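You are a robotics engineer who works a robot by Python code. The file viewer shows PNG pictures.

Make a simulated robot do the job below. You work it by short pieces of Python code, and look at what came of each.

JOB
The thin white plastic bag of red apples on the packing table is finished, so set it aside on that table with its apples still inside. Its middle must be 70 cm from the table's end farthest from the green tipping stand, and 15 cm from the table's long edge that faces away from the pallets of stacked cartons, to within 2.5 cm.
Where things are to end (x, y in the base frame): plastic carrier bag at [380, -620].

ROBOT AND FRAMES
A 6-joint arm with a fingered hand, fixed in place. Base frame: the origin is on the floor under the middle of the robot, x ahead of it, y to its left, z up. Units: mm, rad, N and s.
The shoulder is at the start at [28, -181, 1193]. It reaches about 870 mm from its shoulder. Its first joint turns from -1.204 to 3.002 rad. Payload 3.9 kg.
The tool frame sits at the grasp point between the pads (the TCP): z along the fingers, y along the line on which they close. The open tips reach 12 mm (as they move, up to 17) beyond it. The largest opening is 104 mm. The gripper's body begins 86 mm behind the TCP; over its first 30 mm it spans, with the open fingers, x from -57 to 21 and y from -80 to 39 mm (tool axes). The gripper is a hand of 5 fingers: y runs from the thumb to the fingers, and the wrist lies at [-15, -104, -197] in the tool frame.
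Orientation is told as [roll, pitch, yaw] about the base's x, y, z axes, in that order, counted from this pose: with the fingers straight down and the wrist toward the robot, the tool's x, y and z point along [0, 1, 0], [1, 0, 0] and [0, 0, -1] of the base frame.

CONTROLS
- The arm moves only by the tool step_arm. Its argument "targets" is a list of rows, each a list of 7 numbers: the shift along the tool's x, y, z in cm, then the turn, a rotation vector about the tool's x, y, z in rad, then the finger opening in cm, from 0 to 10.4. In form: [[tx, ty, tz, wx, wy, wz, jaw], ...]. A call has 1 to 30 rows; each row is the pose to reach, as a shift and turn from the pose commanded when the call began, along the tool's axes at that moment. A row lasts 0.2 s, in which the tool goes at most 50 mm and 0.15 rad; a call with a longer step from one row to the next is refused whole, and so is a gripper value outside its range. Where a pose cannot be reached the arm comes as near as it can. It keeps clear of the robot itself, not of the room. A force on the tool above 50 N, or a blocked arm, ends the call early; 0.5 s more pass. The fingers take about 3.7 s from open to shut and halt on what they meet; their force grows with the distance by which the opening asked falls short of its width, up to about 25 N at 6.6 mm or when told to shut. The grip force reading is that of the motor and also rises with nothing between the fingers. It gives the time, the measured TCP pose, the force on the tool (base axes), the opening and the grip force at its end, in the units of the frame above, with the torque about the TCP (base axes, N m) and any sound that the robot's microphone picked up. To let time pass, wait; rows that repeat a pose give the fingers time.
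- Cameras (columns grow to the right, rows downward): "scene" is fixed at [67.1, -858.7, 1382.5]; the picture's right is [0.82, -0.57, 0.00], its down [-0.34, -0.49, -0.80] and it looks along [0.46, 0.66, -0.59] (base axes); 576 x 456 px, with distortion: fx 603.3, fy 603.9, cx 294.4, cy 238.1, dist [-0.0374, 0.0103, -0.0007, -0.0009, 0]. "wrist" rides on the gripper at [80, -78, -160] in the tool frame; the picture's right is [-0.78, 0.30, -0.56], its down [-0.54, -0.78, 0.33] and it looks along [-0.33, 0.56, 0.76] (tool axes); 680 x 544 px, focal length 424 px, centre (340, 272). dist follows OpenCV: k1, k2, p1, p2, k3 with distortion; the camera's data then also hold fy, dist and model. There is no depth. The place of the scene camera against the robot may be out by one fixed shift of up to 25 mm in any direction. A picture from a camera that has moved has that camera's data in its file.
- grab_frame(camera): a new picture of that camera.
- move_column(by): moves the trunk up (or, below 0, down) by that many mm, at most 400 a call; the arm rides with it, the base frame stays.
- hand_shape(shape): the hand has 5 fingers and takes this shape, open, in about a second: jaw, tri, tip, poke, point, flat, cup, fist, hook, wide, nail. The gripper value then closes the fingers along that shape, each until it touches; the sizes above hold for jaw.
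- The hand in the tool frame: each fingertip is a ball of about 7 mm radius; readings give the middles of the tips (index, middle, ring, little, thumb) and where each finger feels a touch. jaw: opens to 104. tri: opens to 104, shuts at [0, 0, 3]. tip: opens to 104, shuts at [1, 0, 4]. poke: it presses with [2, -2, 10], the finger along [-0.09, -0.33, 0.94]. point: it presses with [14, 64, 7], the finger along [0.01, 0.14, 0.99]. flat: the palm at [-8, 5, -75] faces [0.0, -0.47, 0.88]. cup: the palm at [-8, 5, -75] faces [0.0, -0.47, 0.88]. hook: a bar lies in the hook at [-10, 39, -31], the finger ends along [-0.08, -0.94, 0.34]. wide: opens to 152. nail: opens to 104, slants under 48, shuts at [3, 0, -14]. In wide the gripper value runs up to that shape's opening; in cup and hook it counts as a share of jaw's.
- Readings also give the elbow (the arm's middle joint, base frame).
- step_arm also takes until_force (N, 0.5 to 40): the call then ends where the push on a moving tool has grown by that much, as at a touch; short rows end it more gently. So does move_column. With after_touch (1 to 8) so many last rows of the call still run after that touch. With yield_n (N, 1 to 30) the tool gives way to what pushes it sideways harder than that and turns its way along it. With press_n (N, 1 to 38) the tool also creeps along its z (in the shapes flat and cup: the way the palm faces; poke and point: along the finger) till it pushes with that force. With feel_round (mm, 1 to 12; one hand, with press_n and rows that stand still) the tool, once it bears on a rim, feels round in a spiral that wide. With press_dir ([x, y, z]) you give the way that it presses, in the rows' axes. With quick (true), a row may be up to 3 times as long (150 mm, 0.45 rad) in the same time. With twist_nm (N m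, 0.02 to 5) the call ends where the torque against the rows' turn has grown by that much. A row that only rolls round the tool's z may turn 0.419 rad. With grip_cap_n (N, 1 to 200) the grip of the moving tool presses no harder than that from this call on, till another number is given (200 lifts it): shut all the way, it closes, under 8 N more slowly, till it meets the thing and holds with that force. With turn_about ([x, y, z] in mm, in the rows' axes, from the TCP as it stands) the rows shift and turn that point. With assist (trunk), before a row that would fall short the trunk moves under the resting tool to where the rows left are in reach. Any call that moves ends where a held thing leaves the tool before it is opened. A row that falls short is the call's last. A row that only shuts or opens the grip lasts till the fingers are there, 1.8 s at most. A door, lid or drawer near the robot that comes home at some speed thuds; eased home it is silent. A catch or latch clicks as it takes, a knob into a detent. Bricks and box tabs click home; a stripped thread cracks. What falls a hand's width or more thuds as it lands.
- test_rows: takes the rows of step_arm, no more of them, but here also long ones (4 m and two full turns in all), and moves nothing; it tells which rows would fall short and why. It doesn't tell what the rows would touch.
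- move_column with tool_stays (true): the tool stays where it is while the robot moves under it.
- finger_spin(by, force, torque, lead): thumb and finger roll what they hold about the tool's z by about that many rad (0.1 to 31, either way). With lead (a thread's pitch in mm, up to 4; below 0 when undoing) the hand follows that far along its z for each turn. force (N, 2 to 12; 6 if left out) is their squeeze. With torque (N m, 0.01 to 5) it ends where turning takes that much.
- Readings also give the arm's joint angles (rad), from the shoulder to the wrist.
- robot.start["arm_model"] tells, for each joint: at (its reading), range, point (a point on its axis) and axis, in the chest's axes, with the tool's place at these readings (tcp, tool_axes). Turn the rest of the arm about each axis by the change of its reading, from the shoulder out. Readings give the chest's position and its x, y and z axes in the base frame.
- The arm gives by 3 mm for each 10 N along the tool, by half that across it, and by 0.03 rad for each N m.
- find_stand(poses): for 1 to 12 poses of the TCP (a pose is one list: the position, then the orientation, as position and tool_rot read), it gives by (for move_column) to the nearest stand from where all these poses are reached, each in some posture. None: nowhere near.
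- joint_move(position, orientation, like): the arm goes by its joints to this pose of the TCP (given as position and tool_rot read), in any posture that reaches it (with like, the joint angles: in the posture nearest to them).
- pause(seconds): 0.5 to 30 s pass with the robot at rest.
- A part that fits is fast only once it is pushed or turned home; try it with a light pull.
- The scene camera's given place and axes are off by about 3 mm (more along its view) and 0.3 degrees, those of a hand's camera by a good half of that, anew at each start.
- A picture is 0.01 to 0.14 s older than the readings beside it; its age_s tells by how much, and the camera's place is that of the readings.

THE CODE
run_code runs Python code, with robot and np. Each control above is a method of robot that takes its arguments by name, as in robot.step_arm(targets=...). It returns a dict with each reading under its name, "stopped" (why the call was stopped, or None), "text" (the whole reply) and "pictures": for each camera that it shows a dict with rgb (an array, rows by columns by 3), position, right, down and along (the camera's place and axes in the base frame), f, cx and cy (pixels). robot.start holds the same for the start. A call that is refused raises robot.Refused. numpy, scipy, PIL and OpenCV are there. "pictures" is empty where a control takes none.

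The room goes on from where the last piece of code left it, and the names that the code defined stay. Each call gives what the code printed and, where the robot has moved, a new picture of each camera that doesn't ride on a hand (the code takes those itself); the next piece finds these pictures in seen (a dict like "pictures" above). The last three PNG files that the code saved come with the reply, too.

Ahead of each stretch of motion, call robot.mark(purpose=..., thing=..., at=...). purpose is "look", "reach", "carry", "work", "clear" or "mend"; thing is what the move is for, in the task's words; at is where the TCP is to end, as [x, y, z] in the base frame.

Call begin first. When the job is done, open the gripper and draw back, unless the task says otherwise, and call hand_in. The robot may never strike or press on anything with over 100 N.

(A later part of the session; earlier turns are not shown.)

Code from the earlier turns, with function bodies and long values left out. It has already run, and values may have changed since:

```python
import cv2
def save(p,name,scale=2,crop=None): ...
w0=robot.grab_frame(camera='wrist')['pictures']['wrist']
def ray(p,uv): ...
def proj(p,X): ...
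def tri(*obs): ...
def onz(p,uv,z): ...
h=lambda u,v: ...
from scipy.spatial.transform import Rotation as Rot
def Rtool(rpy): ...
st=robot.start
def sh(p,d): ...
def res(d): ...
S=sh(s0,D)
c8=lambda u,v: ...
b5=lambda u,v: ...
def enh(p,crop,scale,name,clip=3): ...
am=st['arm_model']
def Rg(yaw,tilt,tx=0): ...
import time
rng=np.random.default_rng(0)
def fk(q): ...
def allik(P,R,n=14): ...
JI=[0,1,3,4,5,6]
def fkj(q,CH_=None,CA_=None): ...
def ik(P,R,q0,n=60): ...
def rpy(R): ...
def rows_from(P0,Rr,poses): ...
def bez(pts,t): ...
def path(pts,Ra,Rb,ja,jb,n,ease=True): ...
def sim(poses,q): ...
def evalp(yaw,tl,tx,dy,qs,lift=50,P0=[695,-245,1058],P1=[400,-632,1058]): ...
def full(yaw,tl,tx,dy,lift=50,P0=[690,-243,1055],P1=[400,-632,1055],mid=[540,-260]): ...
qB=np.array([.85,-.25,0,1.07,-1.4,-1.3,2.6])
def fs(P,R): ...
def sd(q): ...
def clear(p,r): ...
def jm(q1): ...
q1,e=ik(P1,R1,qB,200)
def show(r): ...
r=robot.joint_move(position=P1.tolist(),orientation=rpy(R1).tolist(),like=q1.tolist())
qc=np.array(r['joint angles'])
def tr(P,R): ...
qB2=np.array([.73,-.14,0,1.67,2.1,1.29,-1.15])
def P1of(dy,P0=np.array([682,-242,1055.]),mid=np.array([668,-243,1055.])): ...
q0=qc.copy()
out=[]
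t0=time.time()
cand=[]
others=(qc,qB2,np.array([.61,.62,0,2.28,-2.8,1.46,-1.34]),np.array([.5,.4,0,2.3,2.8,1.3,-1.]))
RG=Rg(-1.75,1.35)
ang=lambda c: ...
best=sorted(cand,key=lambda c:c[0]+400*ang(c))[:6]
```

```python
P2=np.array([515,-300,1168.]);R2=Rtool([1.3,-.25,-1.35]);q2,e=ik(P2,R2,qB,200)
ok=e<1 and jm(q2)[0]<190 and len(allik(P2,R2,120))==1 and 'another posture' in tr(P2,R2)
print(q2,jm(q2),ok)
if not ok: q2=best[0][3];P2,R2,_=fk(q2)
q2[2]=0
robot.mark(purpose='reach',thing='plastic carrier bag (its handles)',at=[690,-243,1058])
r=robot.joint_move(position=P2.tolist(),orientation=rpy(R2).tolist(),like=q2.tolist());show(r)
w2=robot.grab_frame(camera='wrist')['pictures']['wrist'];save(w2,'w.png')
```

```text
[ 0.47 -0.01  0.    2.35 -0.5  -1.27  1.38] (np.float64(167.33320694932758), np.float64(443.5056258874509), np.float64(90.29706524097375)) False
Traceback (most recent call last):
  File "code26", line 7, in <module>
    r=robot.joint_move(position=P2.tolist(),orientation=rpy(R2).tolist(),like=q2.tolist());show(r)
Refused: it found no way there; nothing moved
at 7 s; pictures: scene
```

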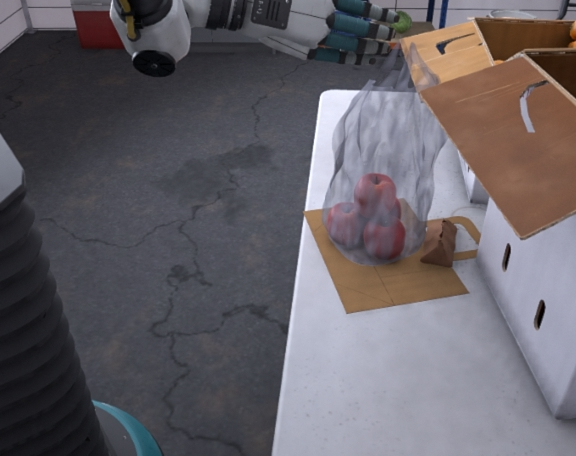

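```python
def sink(q,qa=None):
    qa=q0 if qa is None else qa
    z=np.array([fk(qa+(q-qa)*t)[0][2] for t in np.linspace(0,1,25)]);return round(min(z[0],z[-1])-z.min())
print(sink(q2),'first try',sink(q1,np.array(st['joint angles'])))
for c in sorted(cand,key=lambda c:c[0]+400*ang(c))[:25]: print(*c[:6],round(ang(c),2),sink(c[3]))
for o in sorted(out,key=lambda o:o[8])[:40]: print(*o,sink(o[-1]))
```

```text
34 first try 0
598 [ 490. -285. 1168.] [ 1.35 -0.12 -1.35] [ 0.46 -0.12  0.    2.44 -0.52 -1.35  1.4 ] 167 90 0.42 34
626 [ 490. -274. 1208.] [ 1.43 -0.12 -1.37] [ 0.58 -0.22  0.    2.43 -0.58 -1.35  1.33] 180 90 0.41 7
607 [ 492. -296. 1176.] [ 1.66  0.3  -1.53] [ 0.46 -0.28  0.    2.34 -0.78 -1.21  1.95] 161 90 0.46 34
610 [ 495. -258. 1149.] [ 1.34 -0.07 -1.3 ] [ 0.43 -0.25  0.    2.44 -0.52 -1.31  1.33] 186 90 0.46 49
639 [ 490. -276. 1192.] [ 1.33 -0.12 -1.36] [ 0.58 -0.2   0.    2.43 -0.58 -1.43  1.29] 186 90 0.41 15
558 [ 496. -314. 1167.] [ 1.21 -0.39 -1.26] [ 0.39  0.2   0.    2.43 -0.35 -1.31  1.35] 135 90 0.62 25
562 [ 493. -328. 1204.] [ 1.24 -0.47 -1.3 ] [ 0.45  0.29  0.    2.43 -0.34 -1.32  1.36] 121 90 0.64 0
599 [ 550. -257. 1146.] [ 1.71  0.27 -1.33] [ 0.39 -0.25  0.    2.2  -0.61 -0.98  2.  ] 191 64 0.58 65
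635 [ 498. -269. 1186.] [ 1.56  0.23 -1.34] [ 0.53 -0.21  0.    2.43 -0.51 -1.42  1.7 ] 191 90 0.49 34
529 [ 506. -332. 1197.] [ 1.22 -0.73 -1.42] [ 0.39  0.15  0.    2.32 -0.61 -1.02  1.2 ] 113 90 0.79 0
596 [ 498. -311. 1164.] [ 1.11 -0.4  -1.27] [ 0.48  0.08  0.    2.41 -0.43 -1.4   1.18] 156 90 0.63 23
499 [ 497. -299. 1208.] [ 1.29 -0.77 -1.3 ] [ 0.36  0.13  0.    2.4  -0.45 -0.95  1.11] 121 90 0.87 0
516 [ 501. -299. 1163.] [ 1.11 -0.63 -1.14] [ 0.33  0.18  0.    2.43 -0.33 -1.13  1.13] 132 90 0.85 30
585 [ 496. -315. 1160.] [ 1.07 -0.45 -1.25] [ 0.45  0.11  0.    2.41 -0.42 -1.38  1.15] 148 90 0.68 24
591 [ 503. -338. 1206.] [ 1.15 -0.51 -1.3 ] [ 0.52  0.27  0.    2.38 -0.36 -1.37  1.26] 130 90 0.67 0
593 [ 503. -323. 1149.] [ 1.05 -0.42 -1.24] [ 0.44  0.17  0.    2.38 -0.39 -1.39  1.21] 151 90 0.68 23
646 [ 578. -221. 1196.] [ 1.57 -0.15 -1.27] [ 0.53 -0.3   0.    2.14 -0.56 -0.9   1.48] 193 74 0.56 50
585 [ 519. -307. 1206.] [ 1.18 -0.55 -1.25] [ 0.54  0.1   0.    2.35 -0.4  -1.26  1.12] 158 90 0.72 0
573 [ 529. -318. 1181.] [ 1.11 -0.54 -1.21] [ 0.48  0.19  0.    2.32 -0.34 -1.24  1.17] 155 90 0.75 12
581 [ 540. -325. 1198.] [ 1.15 -0.55 -1.21] [ 0.52  0.26  0.    2.28 -0.29 -1.22  1.23] 155 90 0.75 0
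516 [ 523. -299. 1200.] [ 1.17 -0.72 -1.12] [ 0.4   0.27  0.    2.36 -0.26 -1.04  1.14] 140 90 0.92 5
550 [ 535. -337. 1152.] [ 1.02 -0.64 -1.18] [ 0.38  0.28  0.    2.26 -0.38 -1.12  1.2 ] 139 90 0.84 21
489 [ 506. -263. 1205.] [ 1.31 -0.78 -1.07] [ 0.3   0.26  0.    2.42 -0.18 -0.85  1.14] 132 88 1.02 20
539 [ 544. -303. 1205.] [ 1.19 -0.68 -1.12] [ 0.47  0.28  0.    2.29 -0.22 -1.04  1.17] 156 90 0.89 2
494 [ 550. -306. 1177.] [ 1.11 -0.83 -1.07] [ 0.36  0.3   0.    2.24 -0.29 -0.84  1.11] 143 89 1.02 18
540 -360 1170 -1.2 1.6 90 332 79 497 [ 0.2   0.71  0.    2.22 -0.17 -0.92  2.4 ] 31
540 -330 1130 -1.2 1.6 119 366 47 504 [ 0.18  0.45  0.    2.22 -0.27 -0.87  2.22] 38
540 -330 1170 -1.2 1.6 125 376 81 520 [ 0.29  0.47  0.    2.27 -0.19 -1.    2.15] 38
540 -300 1130 -1.2 1.6 149 403 55 522 [ 0.23  0.24  0.    2.25 -0.3  -0.91  2.01] 46
540 -360 1210 -1.2 1.6 103 349 90 528 [ 0.32  0.73  0.    2.26 -0.07 -1.04  2.33] 4
540 -360 1130 -1.2 1.35 113 374 47 534 [ 0.23  0.71  0.    2.26  0.   -1.13  2.15] 27
570 -360 1170 -1.2 1.6 125 390 67 538 [ 0.33  0.56  0.    2.13 -0.14 -0.91  2.21] 29
540 -300 1170 -1.2 1.6 157 415 85 541 [ 0.35  0.24  0.    2.29 -0.24 -1.05  1.94] 46
540 -270 1130 -1.2 1.6 173 438 64 544 [ 0.27  0.03  0.    2.27 -0.34 -0.91  1.83] 56
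570 -330 1170 -1.2 1.6 154 425 71 550 [ 0.38  0.38  0.    2.17 -0.18 -0.97  2.05] 36
540 -360 1130 -1.45 1.6 121 393 49 553 [ 0.26  0.3   0.    2.15 -0.56 -0.98  2.24] 23
540 -330 1210 -1.2 1.6 137 397 90 556 [ 0.41  0.48  0.    2.29 -0.11 -1.14  2.08] 10
540 -360 1170 -1.2 1.35 119 391 81 556 [ 0.35  0.73  0.    2.29  0.09 -1.25  2.1 ] 25
540 -330 1130 -1.45 1.6 145 420 57 558 [ 0.29  0.12  0.    2.16 -0.62 -0.96  2.1 ] 30
540 -330 1130 -1.2 1.35 148 423 54 561 [ 0.32  0.46  0.    2.29 -0.07 -1.23  1.93] 32
570 -300 1170 -1.2 1.6 182 460 73 563 [ 0.42  0.2   0.    2.19 -0.24 -1.01  1.91] 45
540 -270 1170 -1.2 1.6 177 451 89 564 [ 0.39  0.02  0.    2.31 -0.31 -1.06  1.76] 55
540 -300 1130 -1.45 1.6 169 447 67 566 [ 0.31 -0.06  0.    2.17 -0.7  -0.91  1.99] 40
540 -360 1170 -1.45 1.6 123 401 84 566 [ 0.37  0.3   0.    2.19 -0.48 -1.09  2.13] 22
570 -360 1210 -1.2 1.6 134 408 90 572 [ 0.44  0.57  0.    2.16 -0.06 -1.03  2.15] 1
540 -330 1170 -1.45 1.6 149 429 88 573 [ 0.4   0.11  0.    2.2  -0.56 -1.07  1.98] 30
540 -270 1130 -1.45 1.6 186 473 75 579 [ 0.32 -0.23  0.    2.16 -0.79 -0.85  1.9 ] 50
570 -270 1170 -1.2 1.6 191 493 75 581 [ 0.45  0.02  0.    2.2  -0.32 -1.01  1.77] 54
540 -300 1170 -1.45 1.6 174 456 90 582 [ 0.43 -0.07  0.    2.21 -0.65 -1.03  1.87] 39
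540 -300 1210 -1.2 1.6 170 438 90 582 [ 0.48  0.24  0.    2.32 -0.19 -1.19  1.88] 17
540 -300 1130 -1.2 1.35 180 465 64 585 [ 0.38  0.23  0.    2.31 -0.17 -1.29  1.74] 39
600 -360 1170 -1.2 1.6 158 449 56 586 [ 0.43  0.46  0.    2.03 -0.13 -0.88  2.1 ] 27
540 -330 1170 -1.2 1.35 157 444 85 588 [ 0.45  0.47  0.    2.31 -0.02 -1.36  1.88] 30
570 -330 1210 -1.2 1.6 165 445 90 588 [ 0.5   0.39  0.    2.19 -0.12 -1.1   1.99] 9
600 -330 1170 -1.2 1.6 184 479 60 590 [ 0.46  0.32  0.    2.06 -0.19 -0.93  1.99] 35
540 -270 1170 -1.45 1.6 190 482 90 595 [ 0.43 -0.25  0.    2.2  -0.75 -0.96  1.77] 49
540 -360 1210 -1.45 1.6 132 421 90 600 [ 0.49  0.29  0.    2.21 -0.42 -1.21  2.03] 0
540 -360 1210 -1.2 1.35 134 422 90 601 [ 0.5   0.72  0.    2.29  0.16 -1.38  2.03] 0
570 -360 1170 -1.45 1.6 152 453 73 602 [ 0.44  0.25  0.    2.08 -0.5  -1.04  2.1 ] 21
570 -330 1170 -1.45 1.6 176 479 76 604 [ 0.47  0.1   0.    2.09 -0.58 -1.03  2.  ] 29
570 -360 1170 -1.2 1.35 157 457 71 606 [ 0.47  0.57  0.    2.18  0.06 -1.25  1.94] 24
540 -270 1210 -1.2 1.6 188 474 90 607 [ 0.52  0.02  0.    2.32 -0.29 -1.2   1.71] 26
540 -330 1210 -1.45 1.6 158 450 90 610 [ 0.53  0.1   0.    2.22 -0.52 -1.19  1.89] 0
540 -300 1170 -1.2 1.35 190 489 90 614 [ 0.51  0.23  0.    2.32 -0.14 -1.42  1.7 ] 36
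540 -360 1130 -1.45 1.35 152 456 58 616 [ 0.4   0.28  0.    2.21 -0.38 -1.31  1.9 ] 20
at 7 s; pictures: none, as the robot has not moved
```

```python
t0=time.time();moved=False
for c in sorted(cand,key=lambda c:c[0]+400*ang(c))[1:24]:
    if sink(c[3])>30 or time.time()-t0>60: continue
    q2=c[3].copy();q2[2]=0;P2,R2,_=fk(q2)
    if 'another posture' not in tr(P2,R2): continue
    try:
        r=robot.joint_move(position=P2.tolist(),orientation=rpy(R2).tolist(),like=q2.tolist());moved=True;print('went',q2);break
    except robot.Refused as ex: print(q2,ex)
if moved:
    show(r);w2=robot.grab_frame(camera='wrist')['pictures']['wrist'];save(w2,'w.png')
```

```text
[ 0.58 -0.22  0.    2.43 -0.58 -1.35  1.33] it found no way there; nothing moved
[ 0.58 -0.2   0.    2.43 -0.58 -1.43  1.29] it found no way there; nothing moved
[ 0.39  0.2   0.    2.43 -0.35 -1.31  1.35] it found no way there; nothing moved
went [ 0.45  0.29  0.    2.43 -0.34 -1.32  1.36]
{'stopped': None, 'time': 14.9, 'position': [492.3, -328.2, 1203.9], 'tool_rot': [1.242, -0.471, -1.297], 'ft_force': [0.0, 0.0, -0.2], 'wrist_torque': [0.02, -0.03, 0.03], 'gripper_width': 103.8, 'finger_force': 0.1, 'shape': 'jaw', 'fingertips': [[7.0, 57.9, 2.5], [-10.9, 58.5, 4.9], [-28.4, 58.7, 0.1], [-43.1, 57.3, -18.8], [-0.8, -59.0, 2.2]], 'joint angles': [-0.258, 1.873, 0.0, 2.47, -0.192, -1.442, 3.016], 'elbow': [88.7, -497.8, 1275.8], 'trunk travel left (down, up)': [-299.0, 158.0], 'chest position': [-11.3, -4.6, 1195.1]}
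at 15 s; pictures: scene, w.png
```

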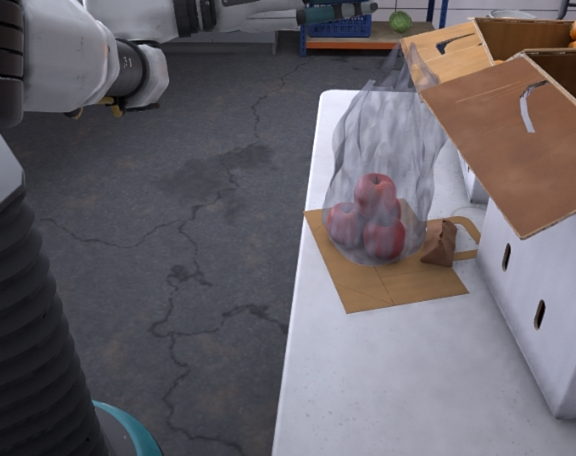

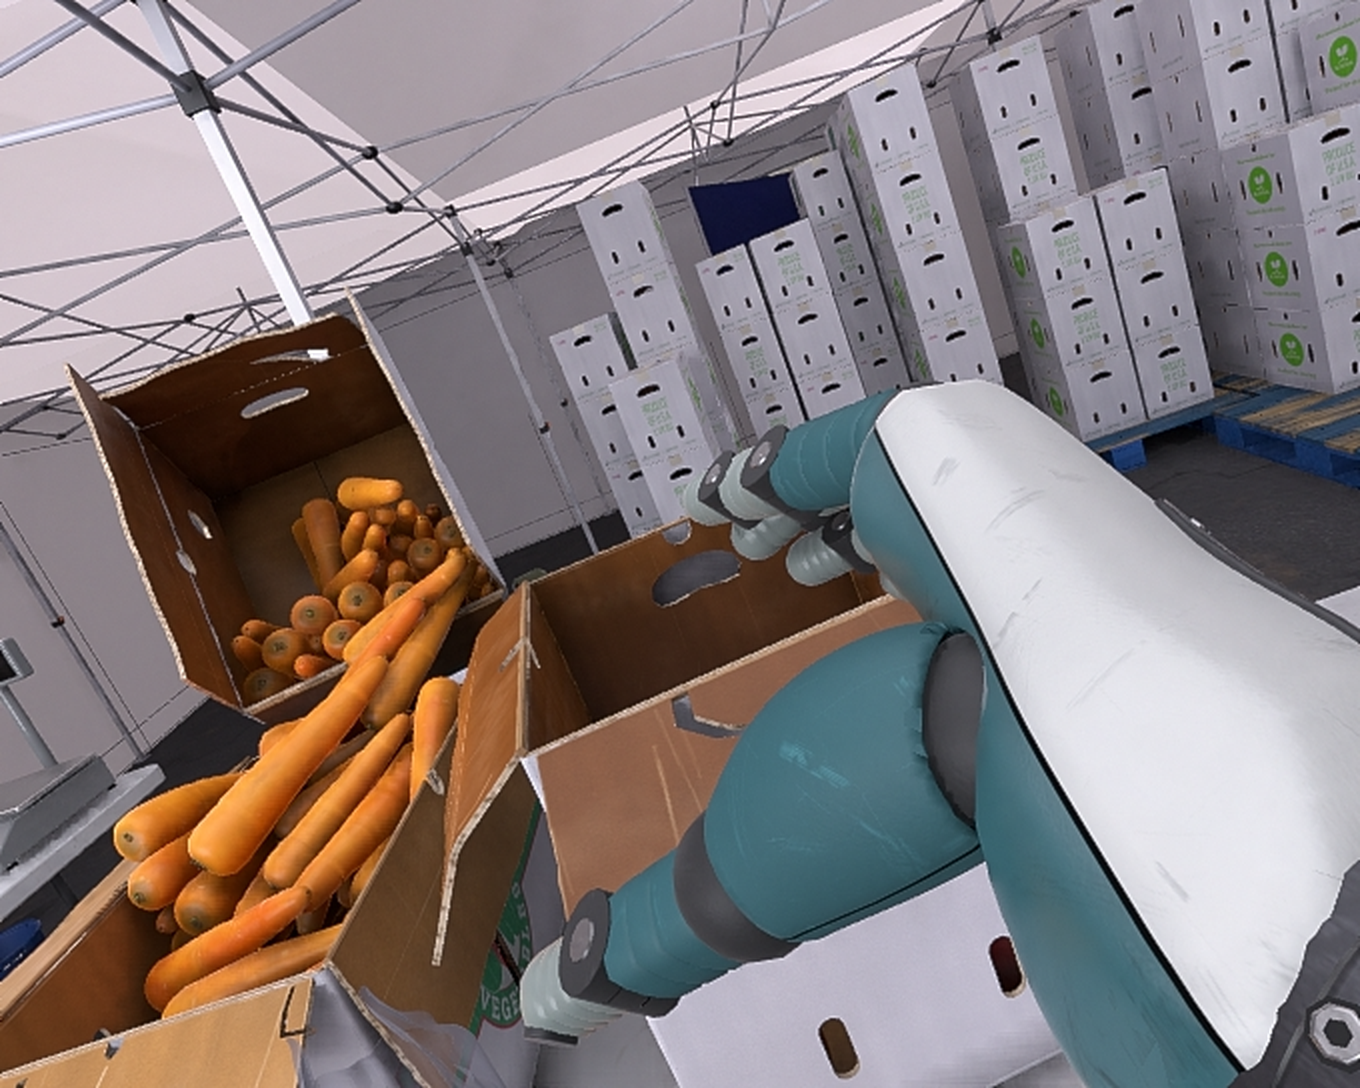

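```python
qc=np.array(r['joint angles']);Pc=P2.copy();Rc=R2.copy();print(jm(qc),sink(qc),sd(qc));q0=qc.copy()
lo=np.array(am['range'])[:,0]-1e-6;hi=np.array(am['range'])[:,1]+1e-6
lo[JI]-=.05;hi[JI]+=.05
qe,e=ik([560,-275,1150],Rg(-1.5,1.35),qB,200);print(qe)
for t in np.linspace(0,1,11):
    q=qc+(qe-qc)*t;p,R,pts=fk(q);print(round(t,1),q,p.round(),rpy(R),round(sd(q)))
for n in (6,7,8,9,10,12,14,17,20,25,29):
    ps=[(*fk(qc+(qe-qc)*t)[:2],10.4) for t in np.linspace(0,1,n+1)[1:]]+[([620,-240,1130],RG,10.4)]
    print(n,robot.test_rows(targets=rows_from(Pc,Rc,ps))['text'].split('\n')[0][:260])
```

```text
(np.float64(59.757818610436274), np.float64(228.26122635763434), np.float64(89.53236257901044)) 0 40.40024776486511
[ 0.56 -0.24  0.    2.11 -0.78 -1.22  1.63]
0.0 [-0.26  1.87  0.    2.47 -0.19 -1.44  3.02] [ 492. -324. 1207.] [ 1.24 -0.47 -1.3 ] 40
0.1 [-0.18  1.66  0.    2.43 -0.25 -1.42  2.88] [ 486. -359. 1218.] [ 1.32 -0.45 -1.4 ] 32
0.2 [-0.09  1.45  0.    2.4  -0.31 -1.4   2.74] [ 480. -390. 1220.] [ 1.38 -0.41 -1.48] 20
0.3 [-0.01  1.24  0.    2.36 -0.37 -1.37  2.6 ] [ 475. -414. 1213.] [ 1.42 -0.37 -1.56] 7
0.4 [ 0.07  1.03  0.    2.33 -0.43 -1.35  2.46] [ 475. -429. 1199.] [ 1.45 -0.31 -1.61] -9
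0.5 [ 0.15  0.81  0.    2.29 -0.49 -1.33  2.32] [ 479. -434. 1182.] [ 1.45 -0.25 -1.65] -27
0.6 [ 0.23  0.6   0.    2.25 -0.55 -1.31  2.19] [ 489. -426. 1164.] [ 1.44 -0.19 -1.66] -45
0.7 [ 0.32  0.39  0.    2.22 -0.6  -1.29  2.05] [ 503. -406. 1148.] [ 1.42 -0.13 -1.66] -64
0.8 [ 0.4   0.18  0.    2.18 -0.66 -1.26  1.91] [ 522. -373. 1139.] [ 1.39 -0.08 -1.63] -79
0.9 [ 0.48 -0.03  0.    2.15 -0.72 -1.24  1.77] [ 542. -329. 1139.] [ 1.37 -0.03 -1.58] -81
1.0 [ 0.56 -0.24  0.    2.11 -0.78 -1.22  1.63] [ 560. -275. 1150.] [ 1.35 -0.   -1.5 ] -79
6 would fall short: row 6, 7 (row 6: the arm would meet the robot's body; short by 7.0 mm and 0.017 rad; another posture of the arm reaches the last pose; with assist the robot looks for a place from which the rows are in reach)
7 would fall short: row 4, 5, 6, 7, 8 (row 4: joint 6 at its end (1 is at the shoulder); short by 18.0 mm and 0.052 rad; another posture of the arm reaches the last pose; with assist the robot looks for a place from which the rows are in reach)
8 would fall short: row 5, 6, 7, 8, 9 (row 5: joint 6 at its end (1 is at the shoulder); short by 32.0 mm and 0.087 rad; another posture of the arm reaches the last pose; with assist the robot looks for a place from which the rows are in reach)
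9 would fall short: row 9, 10 (row 9: the arm would meet the robot's body; short by 8.0 mm and 0.017 rad; another posture of the arm reaches the last pose; with assist the robot looks for a place from which the rows are in reach)
10 would fall short: row 5, 6, 7, 8, 9, 10, 11 (row 5: joint 6 at its end (1 is at the shoulder); short by 4.0 mm and 0.017 rad; another posture of the arm reaches the last pose; with assist the robot looks for a place from which the rows are in reach)
12 would fall short: row 6, 7, 8, 9, 10, 11, 12, 13 (row 6: joint 6 at its end (1 is at the shoulder); short by 4.0 mm and 0.017 rad; another posture of the arm reaches the last pose; with assist the robot looks for a place from which the rows are in reach)
14 would fall short: row 7, 8, 9, 10, 11, 12, 13, 14, 15 (row 7: joint 6 at its end (1 is at the shoulder); short by 3.0 mm and 0.017 rad; another posture of the arm reaches the last pose; with assist the robot looks for a place from which the rows are in reach)
17 would fall short: row 9, 10, 11, 12, 13, 14, 15, 16, 17, 18 (row 9: joint 6 at its end (1 is at the shoulder); short by 9.0 mm and 0.035 rad; another posture of the arm reaches the last pose; with assist the robot looks for a place from which the rows are in r
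20 would fall short: row 11, 12, 13, 14, 15, 16, 17, 18, 19, 20, 21 (row 11: joint 6 at its end (1 is at the shoulder); short by 12.0 mm and 0.035 rad; another posture of the arm reaches the last pose; with assist the robot looks for a place from which the rows a
25 would fall short: row 13, 14, 15, 16, 17, 18, 19, 20, 21, 22, 23, 24, 25, 26 (row 13: joint 6 at its end (1 is at the shoulder); short by 7.0 mm and 0.017 rad; another posture of the arm reaches the last pose; with assist the robot looks for a place from which
29 would fall short: row 15, 16, 17, 18, 19, 20, 21, 22, 23, 24, 25, 26, 27, 28, 29, 30 (row 15: joint 6 at its end (1 is at the shoulder); short by 5.0 mm and 0.017 rad; another posture of the arm reaches the last pose; with assist the robot looks for a place fr
at 15 s; pictures: scene
```

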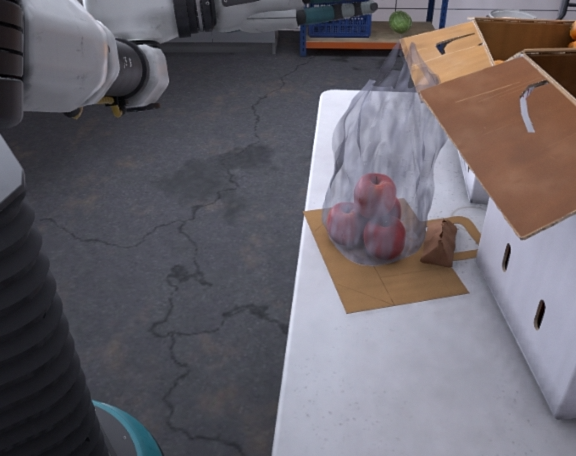

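```python
def T(ps): return robot.test_rows(targets=rows_from(Pc,Rc,ps))['text'].split('\n')[0].split('; with assist')[0][:200]
pre=[(*fk(qc+(qe-qc)*t)[:2],10.4) for t in np.linspace(0,1,7)[1:5]]
t0=time.time()
for yaw in (-1.4,-1.6,-1.75,-1.95,-2.15):
    for tl in (.5,.8,1.1,1.4):
        R=Rg(yaw,tl);P=[682,-243,1055]
        print(yaw,tl,ik(P,R,qB)[0],T(pre+[([600,-340,1130],Rg(-1.7,1.2),10.4),(P,R,10.4)]))
print(time.time()-t0)
```

```text
-1.4 0.5 [ 1.05 -0.17  0.    1.23 -0.71 -1.64  1.42] every row is in reach
-1.4 0.8 [ 0.86 -0.18  0.    1.47 -0.7  -1.42  1.54] every row is in reach
-1.4 1.1 [ 0.69 -0.18  0.    1.59 -0.73 -1.13  1.74] every row is in reach
-1.4 1.4 [ 0.56 -0.15  0.    1.58 -0.86 -0.79  2.08] every row is in reach
-1.6 0.5 [ 1.1  -0.19  0.    1.09 -0.83 -1.69  1.63] every row is in reach
-1.6 0.8 [ 0.91 -0.22  0.    1.33 -0.9  -1.46  1.75] every row is in reach
-1.6 1.1 [ 0.74 -0.24  0.    1.45 -0.99 -1.18  1.96] every row is in reach
-1.6 1.4 [ 0.61 -0.21  0.    1.45 -1.18 -0.89  2.35] every row is in reach
-1.75 0.5 [ 1.15 -0.2   0.    0.96 -0.88 -1.73  1.79] every row is in reach
-1.75 0.8 [ 0.95 -0.24  0.    1.21 -1.01 -1.52  1.91] every row is in reach
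-1.75 1.1 [ 0.78 -0.26  0.    1.33 -1.15 -1.25  2.13] every row is in reach
-1.75 1.4 [ 0.66 -0.24  0.    1.33 -1.36 -1.01  2.51] every row is in reach
-1.95 0.5 [ 1.26 -0.21  0.    0.73 -0.91 -1.8   2.03] every row is in reach
-1.95 0.8 [ 1.04 -0.26  0.    1.01 -1.1  -1.62  2.14] every row is in reach
-1.95 1.1 [ 0.87 -0.28  0.    1.13 -1.29 -1.4   2.35] every row is in reach
-1.95 1.4 [ 0.75 -0.26  0.    1.14 -1.52 -1.2   2.7 ] every row is in reach
-2.15 0.5 [ 1.42 -0.21  0.    0.38 -0.85 -1.84  2.33] every row is in reach
-2.15 0.8 [ 1.17 -0.25  0.    0.74 -1.12 -1.74  2.38] every row is in reach
-2.15 1.1 [ 1.   -0.28  0.    0.87 -1.36 -1.57  2.57] every row is in reach
-2.15 1.4 [ 0.89 -0.27  0.    0.87 -1.59 -1.43  2.87] every row is in reach
3.785161256790161
at 15 s; pictures: scene
```

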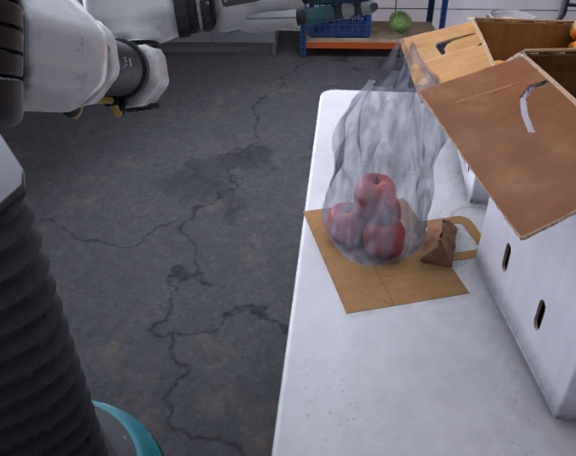

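```python
for dy in (-.7,-.85,-1.0):
    print(dy,T(pre+[([600,-340,1130],Rg(-1.7,1.2),10.4)]+full(-1.75,1.35,0,dy,50,[682,-243,1055],P1of(dy),mid=[540,-270])))
def steps(ps,P0,R0_):
    P=[P0]+[p[0] for p in ps];R=[R0_]+[p[1] for p in ps]
    return max(np.linalg.norm(np.array(a)-b) for a,b in zip(P,P[1:])),max(Rot.from_matrix(a.T@b).magnitude() for a,b in zip(R,R[1:]))
Ppre=np.array([625,-242,1130.]);qp,e=ik(Ppre,RG,qB);print(qp)
res_=[];t0=time.time()
for k,qm in enumerate([(qc+qp)/2,np.array([.25,.75,0,2.35,-.45,-1.38,2.2]),np.array([.2,.8,0,2.45,-.35,-1.38,2.2]),np.array([.25,.7,0,2.5,-.3,-1.4,2.0])]):
    for n in range(8,17):
        qs=[bez([qc,qm,qp],t) for t in np.linspace(0,1,n+1)[1:]]
        ps=[(*fk(q)[:2],10.4) for q in qs];a,b=steps(ps,Pc,Rc)
        tx=T(ps);print(k,n,round(a),round(b,3),round(min(clear(p[0],p[1]) for p in ps)),round(min(p[0][1] for p in ps)),tx[:90])
print(time.time()-t0)
```

```text
-0.7 would fall short: row 8, 9, 10, 11 (row 8: the arm would meet the robot's body; short by 15.0 mm and 0.035 rad; another posture of the arm reaches the last pose
-0.85 would fall short: row 8, 9, 10, 11 (row 8: the arm would meet the robot's body; short by 15.0 mm and 0.035 rad; another posture of the arm reaches the last pose
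-1.0 would fall short: row 8, 9, 10, 11 (row 8: the arm would meet the robot's body; short by 15.0 mm and 0.052 rad; another posture of the arm reaches the last pose
[ 0.67 -0.35  0.    1.65 -1.27 -1.13  2.11]
0 8 115 0.204 32 -494 would fall short: row 3, 4, 5, 6, 7, 8 (row 3: joint 6 at its end (1 is at the shoulder); 
0 9 104 0.183 32 -491 would fall short: row 4, 5, 6, 7, 8, 9 (row 4: joint 6 at its end (1 is at the shoulder); 
0 10 94 0.165 32 -494 would fall short: row 4, 5, 6, 7, 8, 9, 10 (row 4: joint 6 at its end (1 is at the shoulde
0 11 86 0.15 32 -492 would fall short: row 11 (row 11: the arm would meet the robot's body; short by 44.0 mm an
0 12 79 0.138 32 -494 would fall short: row 5, 6, 7, 8, 9, 10, 11, 12 (row 5: joint 6 at its end (1 is at the sh
0 13 74 0.128 27 -492 would fall short: row 5, 6, 7, 8, 9, 10, 11, 12, 13 (row 5: joint 6 at its end (1 is at th
0 14 69 0.119 23 -494 would fall short: row 6, 7, 8, 9, 10, 11, 12, 13, 14 (row 6: joint 6 at its end (1 is at t
0 15 64 0.111 21 -493 would fall short: row 6, 7, 8, 9, 10, 11, 12, 13, 14, 15 (row 6: joint 6 at its end (1 is 
0 16 61 0.104 19 -494 would fall short: row 6, 7, 8, 9, 10, 11, 12, 13, 14, 15, 16 (row 6: joint 6 at its end (1
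1 8 114 0.142 32 -459 would fall short: row 4, 5, 6, 7, 8 (row 4: joint 6 at its end (1 is at the shoulder); sho
1 9 103 0.126 32 -459 would fall short: row 9 (row 9: the arm would meet the robot's body; short by 47.0 mm and 
1 10 94 0.114 32 -459 would fall short: row 10 (row 10: the arm would meet the robot's body; short by 46.0 mm an
1 11 86 0.104 32 -460 would fall short: row 5, 6, 7, 8, 9, 10, 11 (row 5: joint 6 at its end (1 is at the should
1 12 79 0.095 32 -459 would fall short: row 6, 7, 8, 9, 10, 11, 12 (row 6: joint 6 at its end (1 is at the shoul
1 13 74 0.088 32 -460 would fall short: row 6, 7, 8, 9, 10, 11, 12, 13 (row 6: joint 6 at its end (1 is at the s
1 14 69 0.081 29 -459 would fall short: row 7, 8, 9, 10, 11, 12, 13, 14 (row 7: joint 6 at its end (1 is at the 
1 15 65 0.076 27 -460 would fall short: row 7, 8, 9, 10, 11, 12, 13, 14, 15 (row 7: joint 6 at its end (1 is at 
1 16 61 0.071 25 -459 would fall short: row 8, 9, 10, 11, 12, 13, 14, 15, 16 (row 8: joint 6 at its end (1 is at
2 8 117 0.135 32 -445 would fall short: row 4, 5, 6, 7, 8 (row 4: joint 6 at its end (1 is at the shoulder); sho
2 9 106 0.121 32 -448 would fall short: row 9 (row 9: the arm would meet the robot's body; short by 47.0 mm and 
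2 10 97 0.109 32 -447 would fall short: row 5, 6, 7, 8, 9, 10 (row 5: joint 6 at its end (1 is at the shoulder);
2 11 89 0.099 32 -448 would fall short: row 6, 7, 8, 9, 10, 11 (row 6: joint 6 at its end (1 is at the shoulder)
2 12 83 0.091 32 -448 would fall short: row 6, 7, 8, 9, 10, 11, 12 (row 6: joint 6 at its end (1 is at the shoul
2 13 77 0.084 32 -447 would fall short: row 6, 7, 8, 9, 10, 11, 12, 13 (row 6: joint 6 at its end (1 is at the s
2 14 72 0.078 31 -448 would fall short: row 7, 8, 9, 10, 11, 12, 13, 14 (row 7: joint 6 at its end (1 is at the 
2 15 68 0.073 29 -447 would fall short: row 7, 8, 9, 10, 11, 12, 13, 14, 15 (row 7: joint 6 at its end (1 is at 
2 16 64 0.068 27 -448 would fall short: row 8, 9, 10, 11, 12, 13, 14, 15, 16 (row 8: joint 6 at its end (1 is at
3 8 110 0.131 32 -435 would fall short: row 4, 5, 6, 7, 8 (row 4: joint 6 at its end (1 is at the shoulder); sho
3 9 99 0.116 32 -437 would fall short: row 9 (row 9: the arm would meet the robot's body; short by 47.0 mm and 
3 10 91 0.105 32 -435 would fall short: row 5, 6, 7, 8, 9, 10 (row 5: joint 6 at its end (1 is at the shoulder);
3 11 83 0.096 32 -437 would fall short: row 6, 7, 8, 9, 10, 11 (row 6: joint 6 at its end (1 is at the shoulder)
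3 12 77 0.087 32 -436 would fall short: row 6, 7, 8, 9, 10, 11, 12 (row 6: joint 6 at its end (1 is at the shoul
3 13 72 0.081 32 -437 would fall short: row 7, 8, 9, 10, 11, 12, 13 (row 7: joint 6 at its end (1 is at the shou
3 14 67 0.075 30 -436 would fall short: row 7, 8, 9, 10, 11, 12, 13, 14 (row 7: joint 6 at its end (1 is at the 
3 15 63 0.07 28 -436 would fall short: row 8, 9, 10, 11, 12, 13, 14, 15 (row 8: joint 6 at its end (1 is at the
3 16 59 0.066 27 -437 would fall short: row 8, 9, 10, 11, 12, 13, 14, 15, 16 (row 8: joint 6 at its end (1 is at
9.903588056564331
at 15 s; pictures: scene
```

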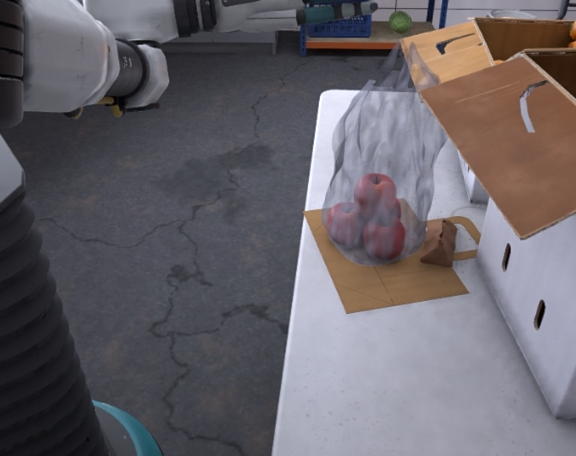

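```python
import re
t0=time.time();lim={}
bs=np.linspace(.1,-.44,19)
for a in (.3,.45,.6,.7,.8,.9,1.0,1.15):
    for q4 in (1.4,2.0):
        ps=pre+[(*fk(np.array([a,b,0,q4,-1.1,-1.3,2.1]))[:2],10.4) for b in bs]
        tx=T(ps);m=re.search(r'\(row (\d+): ([^;]*); short by ([\d.]+)',tx)
        print(a,q4,(round(bs[int(m[1])-5],2),m[2],m[3]) if m else tx)
print(time.time()-t0)
```

```text
0.3 1.4 (np.float64(-0.17), "the arm would meet the robot's body", '7.0')
0.3 2.0 (np.float64(-0.17), "the arm would meet the robot's body", '6.0')
0.45 1.4 (np.float64(-0.23), "the arm would meet the robot's body", '17.0')
0.45 2.0 (np.float64(-0.23), "the arm would meet the robot's body", '11.0')
0.6 1.4 (np.float64(-0.26), "the arm would meet the robot's body", '8.0')
0.6 2.0 (np.float64(-0.26), "the arm would meet the robot's body", '6.0')
0.7 1.4 (np.float64(-0.29), "the arm would meet the robot's body", '9.0')
0.7 2.0 (np.float64(-0.29), "the arm would meet the robot's body", '7.0')
0.8 1.4 (np.float64(-0.32), "the arm would meet the robot's body", '9.0')
0.8 2.0 (np.float64(-0.32), "the arm would meet the robot's body", '8.0')
0.9 1.4 (np.float64(-0.35), "the arm would meet the robot's body", '12.0')
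0.9 2.0 (np.float64(-0.35), "the arm would meet the robot's body", '10.0')
1.0 1.4 (np.float64(-0.38), "the arm would meet the robot's body", '18.0')
1.0 2.0 (np.float64(-0.35), "the arm would meet the robot's body", '3.0')
1.15 1.4 (np.float64(-0.41), "the arm would meet the robot's body", '17.0')
1.15 2.0 (np.float64(-0.38), "the arm would meet the robot's body", '4.0')
5.381218910217285
at 15 s; pictures: scene
```

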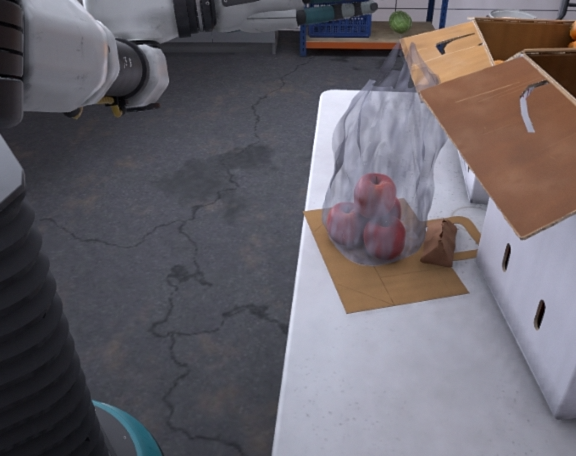

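```python
def marg(q): return q[1]+.08+.275*q[0]
for tl in (.8,1.0,1.2):
  for z in (1105,1150):
    for yaw in (-1.0,-1.25,-1.5,-1.75,-2.2,-2.6):
        o=[]
        for xy in [(682,-243),(630,-238),(585,-245),(545,-275),(520,-320),(480,-420),(440,-500),(390,-630)]:
            q,e=ik([*xy,z],Rg(yaw,tl),qB,100);o.append('%5.2f/%5.2f%s'%(marg(q),q[5]+2.05,' ' if e<1 else 'X'))
        print(tl,z,yaw,*o)
# silhouettes
sil_s=np.array([(480,115),(415,215),(375,280),(358,280),(285,355),(240,440),(208,510),(218,640),(185,740),(167,830),(200,925),(280,1000),(370,1025),(470,1005),(560,955),(590,860),(612,750),(625,590),(672,520),(690,430),(670,330),(635,265),(580,215),(530,128)])/4+[280,10]
sil_w=np.array([(1000,60),(880,140),(770,210),(570,335),(445,465),(350,490),(205,600),(110,745),(45,840),(40,900),(85,1020),(220,1135),(350,1190),(460,1165),(610,1040),(700,930),(800,840),(860,680),(1030,440),(1155,210),(1045,90)])/4+[170,10]
from matplotlib.path import Path as MP
gx,gy=np.meshgrid(np.arange(520,860,4.),np.arange(-400,-100,4.))
for z in (740,760,790,830,880,930,970,1000,1020,1040,1060,1075):
    X=np.c_[gx.ravel(),gy.ravel(),np.full(gx.size,z)];m=MP(sil_s).contains_points(proj(S,X))&MP(sil_w).contains_points(proj(w0,X))
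    if m.any():print(z,X[m].min(0)[:2],X[m].max(0)[:2],X[m].mean(0)[:2])
```

```text
0.8 1105 -1.0  0.32/ 0.53   0.28/ 0.40   0.28/ 0.29   0.42/ 0.19   0.75/ 0.24   1.25/ 0.46X  1.42/ 0.49X  1.96/ 1.28X
0.8 1105 -1.25  0.21/ 0.54   0.14/ 0.44   0.12/ 0.35   0.21/ 0.24   0.44/ 0.14   1.22/ 0.38X  1.49/ 0.31X  1.70/ 0.43X
0.8 1105 -1.5  0.15/ 0.53   0.06/ 0.46   0.02/ 0.40   0.07/ 0.31   0.25/ 0.20   0.86/ 0.10   1.44/ 0.24X  1.62/ 0.33X
0.8 1105 -1.75  0.13/ 0.46   0.03/ 0.40  -0.02/ 0.37   0.01/ 0.33   0.15/ 0.24   0.59/ 0.05   1.43/ 0.19X  1.64/ 0.27X
0.8 1105 -2.2  0.18/ 0.24   0.09/ 0.17   0.02/ 0.15   0.03/ 0.15   0.12/ 0.13   0.43/ 0.04   0.74/-0.01X  1.60/ 0.11X
0.8 1105 -2.6  0.29/ 0.08X  0.21/-0.01X  0.13/-0.01X  0.13/-0.01X  0.20/-0.01X  0.43/-0.01X  0.65/-0.01X  1.06/-0.01X
0.8 1150 -1.0  0.35/ 0.45   0.31/ 0.31   0.32/ 0.19   0.46/ 0.08   0.76/ 0.10   1.27/ 0.27X  1.46/ 0.34X  1.60/ 0.50X
0.8 1150 -1.25  0.25/ 0.47   0.18/ 0.36   0.16/ 0.26   0.25/ 0.14   0.48/ 0.04   1.30/ 0.30X  1.40/ 0.19X  1.78/ 0.39X
0.8 1150 -1.5  0.18/ 0.47   0.10/ 0.38   0.06/ 0.31   0.12/ 0.22   0.30/ 0.11   0.87/-0.01X  1.57/ 0.27X  1.72/ 0.34X
0.8 1150 -1.75  0.16/ 0.41   0.07/ 0.34   0.02/ 0.30   0.05/ 0.25   0.19/ 0.17   0.62/-0.01X  1.39/ 0.08X  1.68/ 0.27X
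0.8 1150 -2.2  0.21/ 0.21   0.12/ 0.13   0.06/ 0.10   0.07/ 0.10   0.16/ 0.09   0.46/ 0.01   0.77/-0.01X  1.57/ 0.01X
0.8 1150 -2.6  0.31/ 0.06X  0.25/-0.01X  0.17/-0.01X  0.16/-0.01X  0.23/-0.01X  0.46/-0.01X  0.68/-0.01X  1.08/-0.01X
1.0 1105 -1.0  0.33/ 0.69   0.28/ 0.57   0.30/ 0.47   0.48/ 0.41   0.90/ 0.58   1.29/ 0.76X  1.63/ 0.75X  1.85/ 1.38X
1.0 1105 -1.25  0.19/ 0.71   0.11/ 0.62   0.09/ 0.53   0.20/ 0.42   0.47/ 0.35   1.58/ 0.84X  1.43/ 0.35X  1.82/ 0.91X
1.0 1105 -1.5  0.10/ 0.71   0.01/ 0.65  -0.05/ 0.60   0.01/ 0.51   0.21/ 0.39   1.01/ 0.36   1.41/ 0.39X  1.60/ 0.32X
1.0 1105 -1.75  0.07/ 0.63  -0.03/ 0.60  -0.10/ 0.59  -0.08/ 0.55   0.08/ 0.45   0.58/ 0.23   1.40/ 0.29X  1.53/ 0.18X
1.0 1105 -2.2  0.13/ 0.35   0.02/ 0.31  -0.05/ 0.32  -0.05/ 0.34   0.04/ 0.33   0.36/ 0.22   0.71/ 0.08   1.56/ 0.10X
1.0 1105 -2.6  0.20/ 0.10X  0.16/ 0.01   0.08/-0.01X  0.07/ 0.01   0.14/ 0.04   0.36/ 0.05   0.60/ 0.01   1.04/-0.01X
1.0 1150 -1.0  0.35/ 0.60   0.32/ 0.46   0.33/ 0.35   0.52/ 0.27   0.94/ 0.43   1.28/ 0.50X  1.51/ 0.68X  1.86/ 0.88X
1.0 1150 -1.25  0.22/ 0.63   0.15/ 0.52   0.13/ 0.42   0.24/ 0.29   0.51/ 0.21   1.19/ 0.39X  1.51/ 0.32X  1.81/ 0.53X
1.0 1150 -1.5  0.13/ 0.63   0.04/ 0.56  -0.01/ 0.51   0.06/ 0.41   0.26/ 0.28   1.02/ 0.23   1.45/ 0.24X  1.68/ 0.35X
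1.0 1150 -1.75  0.10/ 0.57   0.00/ 0.53  -0.06/ 0.51  -0.03/ 0.46   0.12/ 0.36   0.61/ 0.14   1.45/ 0.20X  1.62/ 0.24X
1.0 1150 -2.2  0.15/ 0.31   0.05/ 0.27  -0.01/ 0.27  -0.01/ 0.29   0.08/ 0.28   0.40/ 0.17   0.74/ 0.04   1.61/ 0.07X
1.0 1150 -2.6  0.22/ 0.08X  0.18/-0.01X  0.11/-0.01X  0.10/-0.01X  0.17/ 0.02   0.40/ 0.03   0.63/-0.01   1.07/-0.01X
1.2 1105 -1.0  0.32/ 0.89   0.29/ 0.78   0.31/ 0.70   0.52/ 0.69   1.01/ 0.95   1.26/ 1.32X  1.37/ 0.81X  1.42/ 2.74X
1.2 1105 -1.25  0.17/ 0.92   0.09/ 0.83   0.06/ 0.75   0.18/ 0.65   0.49/ 0.61   1.25/ 0.82X  1.26/ 1.22X  1.34/ 1.36X
1.2 1105 -1.5  0.07/ 0.92  -0.03/ 0.87  -0.10/ 0.84  -0.04/ 0.75   0.18/ 0.62   1.19/ 0.62X  1.34/ 0.70X  1.34/ 1.05X
1.2 1105 -1.75  0.03/ 0.82  -0.08/ 0.81  -0.16/ 0.81  -0.14/ 0.78   0.02/ 0.68   0.56/ 0.45   1.34/ 0.42X  1.42/ 0.44X
1.2 1105 -2.2  0.09/ 0.46  -0.02/ 0.45  -0.09/ 0.48  -0.10/ 0.52  -0.01/ 0.51   0.31/ 0.40   0.67/ 0.25   1.44/ 0.16X
1.2 1105 -2.6  0.20/ 0.17X  0.13/ 0.07   0.05/ 0.07   0.03/ 0.13   0.09/ 0.17   0.32/ 0.19   0.55/ 0.14   1.01/ 0.08 
1.2 1150 -1.0  0.35/ 0.79   0.32/ 0.66   0.35/ 0.57   0.56/ 0.54   1.11/ 0.85   1.36/ 1.03X  1.68/ 0.86X  1.54/ 0.62X
1.2 1150 -1.25  0.19/ 0.82   0.12/ 0.72   0.09/ 0.63   0.22/ 0.51   0.53/ 0.46   1.39/ 0.79X  1.45/ 0.43X  1.43/ 0.08X
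1.2 1150 -1.5  0.09/ 0.83  -0.01/ 0.78  -0.07/ 0.73  -0.00/ 0.63   0.22/ 0.49   1.23/ 0.51X  1.39/ 0.45X  1.56/ 0.33X
1.2 1150 -1.75  0.05/ 0.76  -0.05/ 0.74  -0.13/ 0.74  -0.11/ 0.69   0.05/ 0.59   0.60/ 0.34   1.39/ 0.32X  1.46/ 0.10X
1.2 1150 -2.2  0.11/ 0.43   0.00/ 0.42  -0.07/ 0.44  -0.08/ 0.48   0.02/ 0.47   0.35/ 0.35   0.71/ 0.19   1.50/ 0.09X
1.2 1150 -2.6  0.22/ 0.15X  0.15/ 0.05   0.07/ 0.06   0.06/ 0.11   0.12/ 0.16   0.35/ 0.18   0.59/ 0.13   1.06/ 0.05 
Traceback (most recent call last):
  File "code33", line 12, in <module>
    from matplotlib.path import Path as MP
ModuleNotFoundError: No module named 'matplotlib'
at 15 s; pictures: none, as the robot has not moved
```

```python
def inside(poly,pts):
    M=np.zeros((1200,1400),np.uint8);cv2.fillPoly(M,[np.round(poly*2).astype(np.int32)],1)
    u=np.clip(np.round(pts*2).astype(int),0,[1399,1199]);return M[u[:,1],u[:,0]]>0
gx,gy=np.meshgrid(np.arange(520,860,4.),np.arange(-400,-100,4.));hull=[]
for z in (740,760,790,830,880,930,970,1000,1020,1040,1060,1075):
    X=np.c_[gx.ravel(),gy.ravel(),np.full(gx.size,z)];m=inside(sil_s,proj(S,X))&inside(sil_w,proj(w0,X))
    if m.any():print(z,X[m].min(0)[:2],X[m].max(0)[:2],X[m].mean(0)[:2]);hull.append(X[m])
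hull=np.vstack(hull)
RG=Rg(-1.62,1.2);Rpre=Rg(-1.55,1.15);Ppre=np.array([660,-243,1150.]);qp,e=ik(Ppre,Rpre,qB);print(qp,marg(qp))
t0=time.time();good=[]
for k,qm in enumerate([np.array([.2,.8,0,2.45,-.35,-1.38,2.2]),np.array([.25,.7,0,2.5,-.3,-1.4,2.0]),np.array([.25,.8,0,2.55,-.2,-1.4,2.15])]):
    ts=np.linspace(0,1,400);qs=[bez([qc,qm,qp],t) for t in ts];F=[fk(q) for q in qs]
    ds=[max(np.linalg.norm(a[0]-b[0])/46,np.abs(qa-qb).max()/.25) for a,b,qa,qb in zip(F,F[1:],qs,qs[1:])];cs=np.r_[0,np.cumsum(ds)]
    for first in (.4,.55,.7,.85,1.0):
        n=int(np.ceil(cs[-1]-first-.5));ss=np.r_[np.linspace(first,cs[-1]-.5,n+1),cs[-1]]
        ps=[(*fk(bez([qc,qm,qp],t))[:2],10.4) for t in np.interp(ss,cs,ts)];a,b=steps(ps,Pc,Rc)
        tx=T(ps);print(k,first,len(ps),round(a),round(b,3),round(min(clear(p[0],p[1]) for p in ps)),round(min(p[0][1] for p in ps)),tx[:60])
        if tx.startswith('every'): good.append((k,first,ps))
print(time.time()-t0)
```

```text
740 [ 596. -316.] [ 856. -160.] [ 708.67 -229.21]
760 [ 584. -332.] [ 856. -160.] [ 699.44 -234.91]
790 [ 568. -340.] [ 856. -160.] [ 690.69 -238.39]
830 [ 552. -336.] [ 852. -160.] [ 683.19 -241.83]
880 [ 540. -332.] [ 856. -164.] [ 685.47 -244.42]
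930 [ 552. -312.] [ 840. -172.] [ 687.23 -247.11]
970 [ 548. -308.] [ 816. -188.] [ 683.07 -248.21]
1000 [ 560. -300.] [ 792. -196.] [ 682.29 -248.46]
1020 [ 572. -292.] [ 768. -204.] [ 683.93 -249.74]
1040 [ 604. -284.] [ 748. -212.] [ 686.66 -249.98]
1060 [ 632. -272.] [ 732. -220.] [ 687.65 -248.72]
1075 [ 652. -268.] [ 712. -224.] [ 687.56 -248.77]
[ 0.85 -0.26  0.    1.62 -0.91 -1.3   1.74] 0.05389202772135407
0 0.4 13 43 0.108 38 -454 would fall short: row 6, 7, 8, 9, 10, 11, 12, 13 (row 6: joi
0 0.55 13 43 0.107 38 -453 would fall short: row 5, 6, 7, 8, 9, 10, 11, 12, 13 (row 5: 
0 0.7 13 42 0.105 38 -453 would fall short: row 5, 6, 7, 8, 9, 10, 11, 12, 13 (row 5: 
0 0.85 12 45 0.113 38 -455 every row is in reach
0 1.0 12 45 0.112 38 -455 every row is in reach
1 0.4 13 42 0.096 40 -441 would fall short: row 6, 7, 8, 9, 10, 11, 12, 13 (row 6: joi
1 0.55 12 46 0.104 40 -440 would fall short: row 5, 6, 7, 8, 9, 10, 11, 12 (row 5: join
1 0.7 12 45 0.103 40 -441 would fall short: row 5, 6, 7, 8, 9, 10, 11, 12 (row 5: join
1 0.85 12 45 0.101 40 -441 would fall short: row 5, 6, 7, 8, 9, 10, 11, 12 (row 5: join
1 1.0 12 44 0.099 40 -441 every row is in reach
2 0.4 13 42 0.099 41 -438 would fall short: row 6, 7, 8, 9, 10, 11, 12, 13 (row 6: joi
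2 0.55 12 46 0.108 41 -437 would fall short: row 5, 6, 7, 8, 9, 10, 11, 12 (row 5: join
2 0.7 12 45 0.106 41 -437 would fall short: row 5, 6, 7, 8, 9, 10, 11, 12 (row 5: join
2 0.85 12 44 0.105 41 -438 would fall short: row 5, 6, 7, 8, 9, 10, 11, 12 (row 5: join
2 1.0 12 44 0.103 41 -438 would fall short: row 5, 6, 7, 8, 9, 10, 11, 12 (row 5: join
3.4341604709625244
at 15 s; pictures: scene
```

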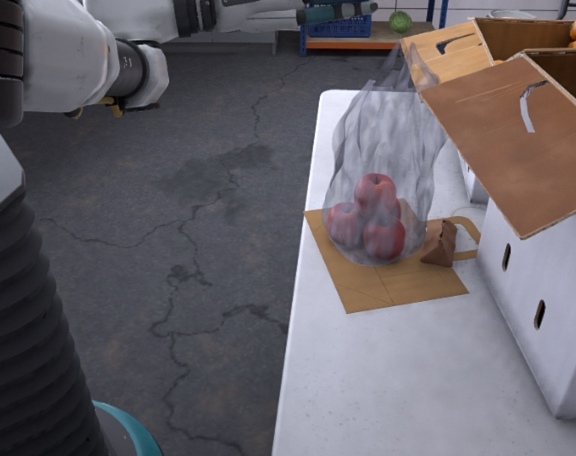

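```python
ps=[g for g in good if g[0]==0 and g[1]==1.0][0][2]
def go(ps,**kw):
    global Pc,Rc,r
    r=robot.step_arm(targets=rows_from(Pc,Rc,ps),**kw)
    if r['stopped'] or np.linalg.norm(np.array(r['position'])-ps[-1][0])>8: Pc=np.array(r['position']);Rc=Rtool(r['tool_rot']);print(r['text'])
    else: Pc=np.array(ps[-1][0],float);Rc=ps[-1][1];show(r)
    return r
robot.mark(purpose='reach',thing='plastic carrier bag (its handles)',at=[685,-245,1058])
go(ps[:6])
if r['joint angles'][1]<1.0:
    print(T(ps[6:]));go(ps[6:])
w3=robot.grab_frame(camera='wrist')['pictures']['wrist'];save(w3,'w.png')
```

```text
time: 16.2
position: [482.2, -446.5, 1203.9]
tool_rot: [1.456, -0.241, -1.678]
ft_force: [-0.4, 1.2, -0.4]
wrist_torque: [-0.02, -0.04, -0.02]
gripper_width: 103.8
finger_force: 0.1
shape: jaw
fingertips: [[7.0, 57.9, 2.5], [-10.9, 58.5, 4.9], [-28.4, 58.7, 0.1], [-43.1, 57.3, -18.8], [-0.8, -59.0, 2.2]]
joint angles: [-0.15, 1.532, 0.0, 2.32, -0.243, -1.524, 3.014]
elbow: [54.0, -512.1, 1175.6]
out of reach, approached as far as the arm can: row 5 (row 5: joint 6 at its end (1 is at the shoulder); short by 27.0 mm and 0.087 rad)
joints allow a turn about the tool's z of: [0.0, -0.175]
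trunk travel left (down, up): [-299.0, 158.0]
chest position: [-10.5, -4.8, 1194.2]
chest axes: [[0.9977, 0.0003, -0.0678], [0.0, 1.0, 0.0038], [0.0678, -0.0038, 0.9977]]
at 16 s; pictures: scene, w.png
```

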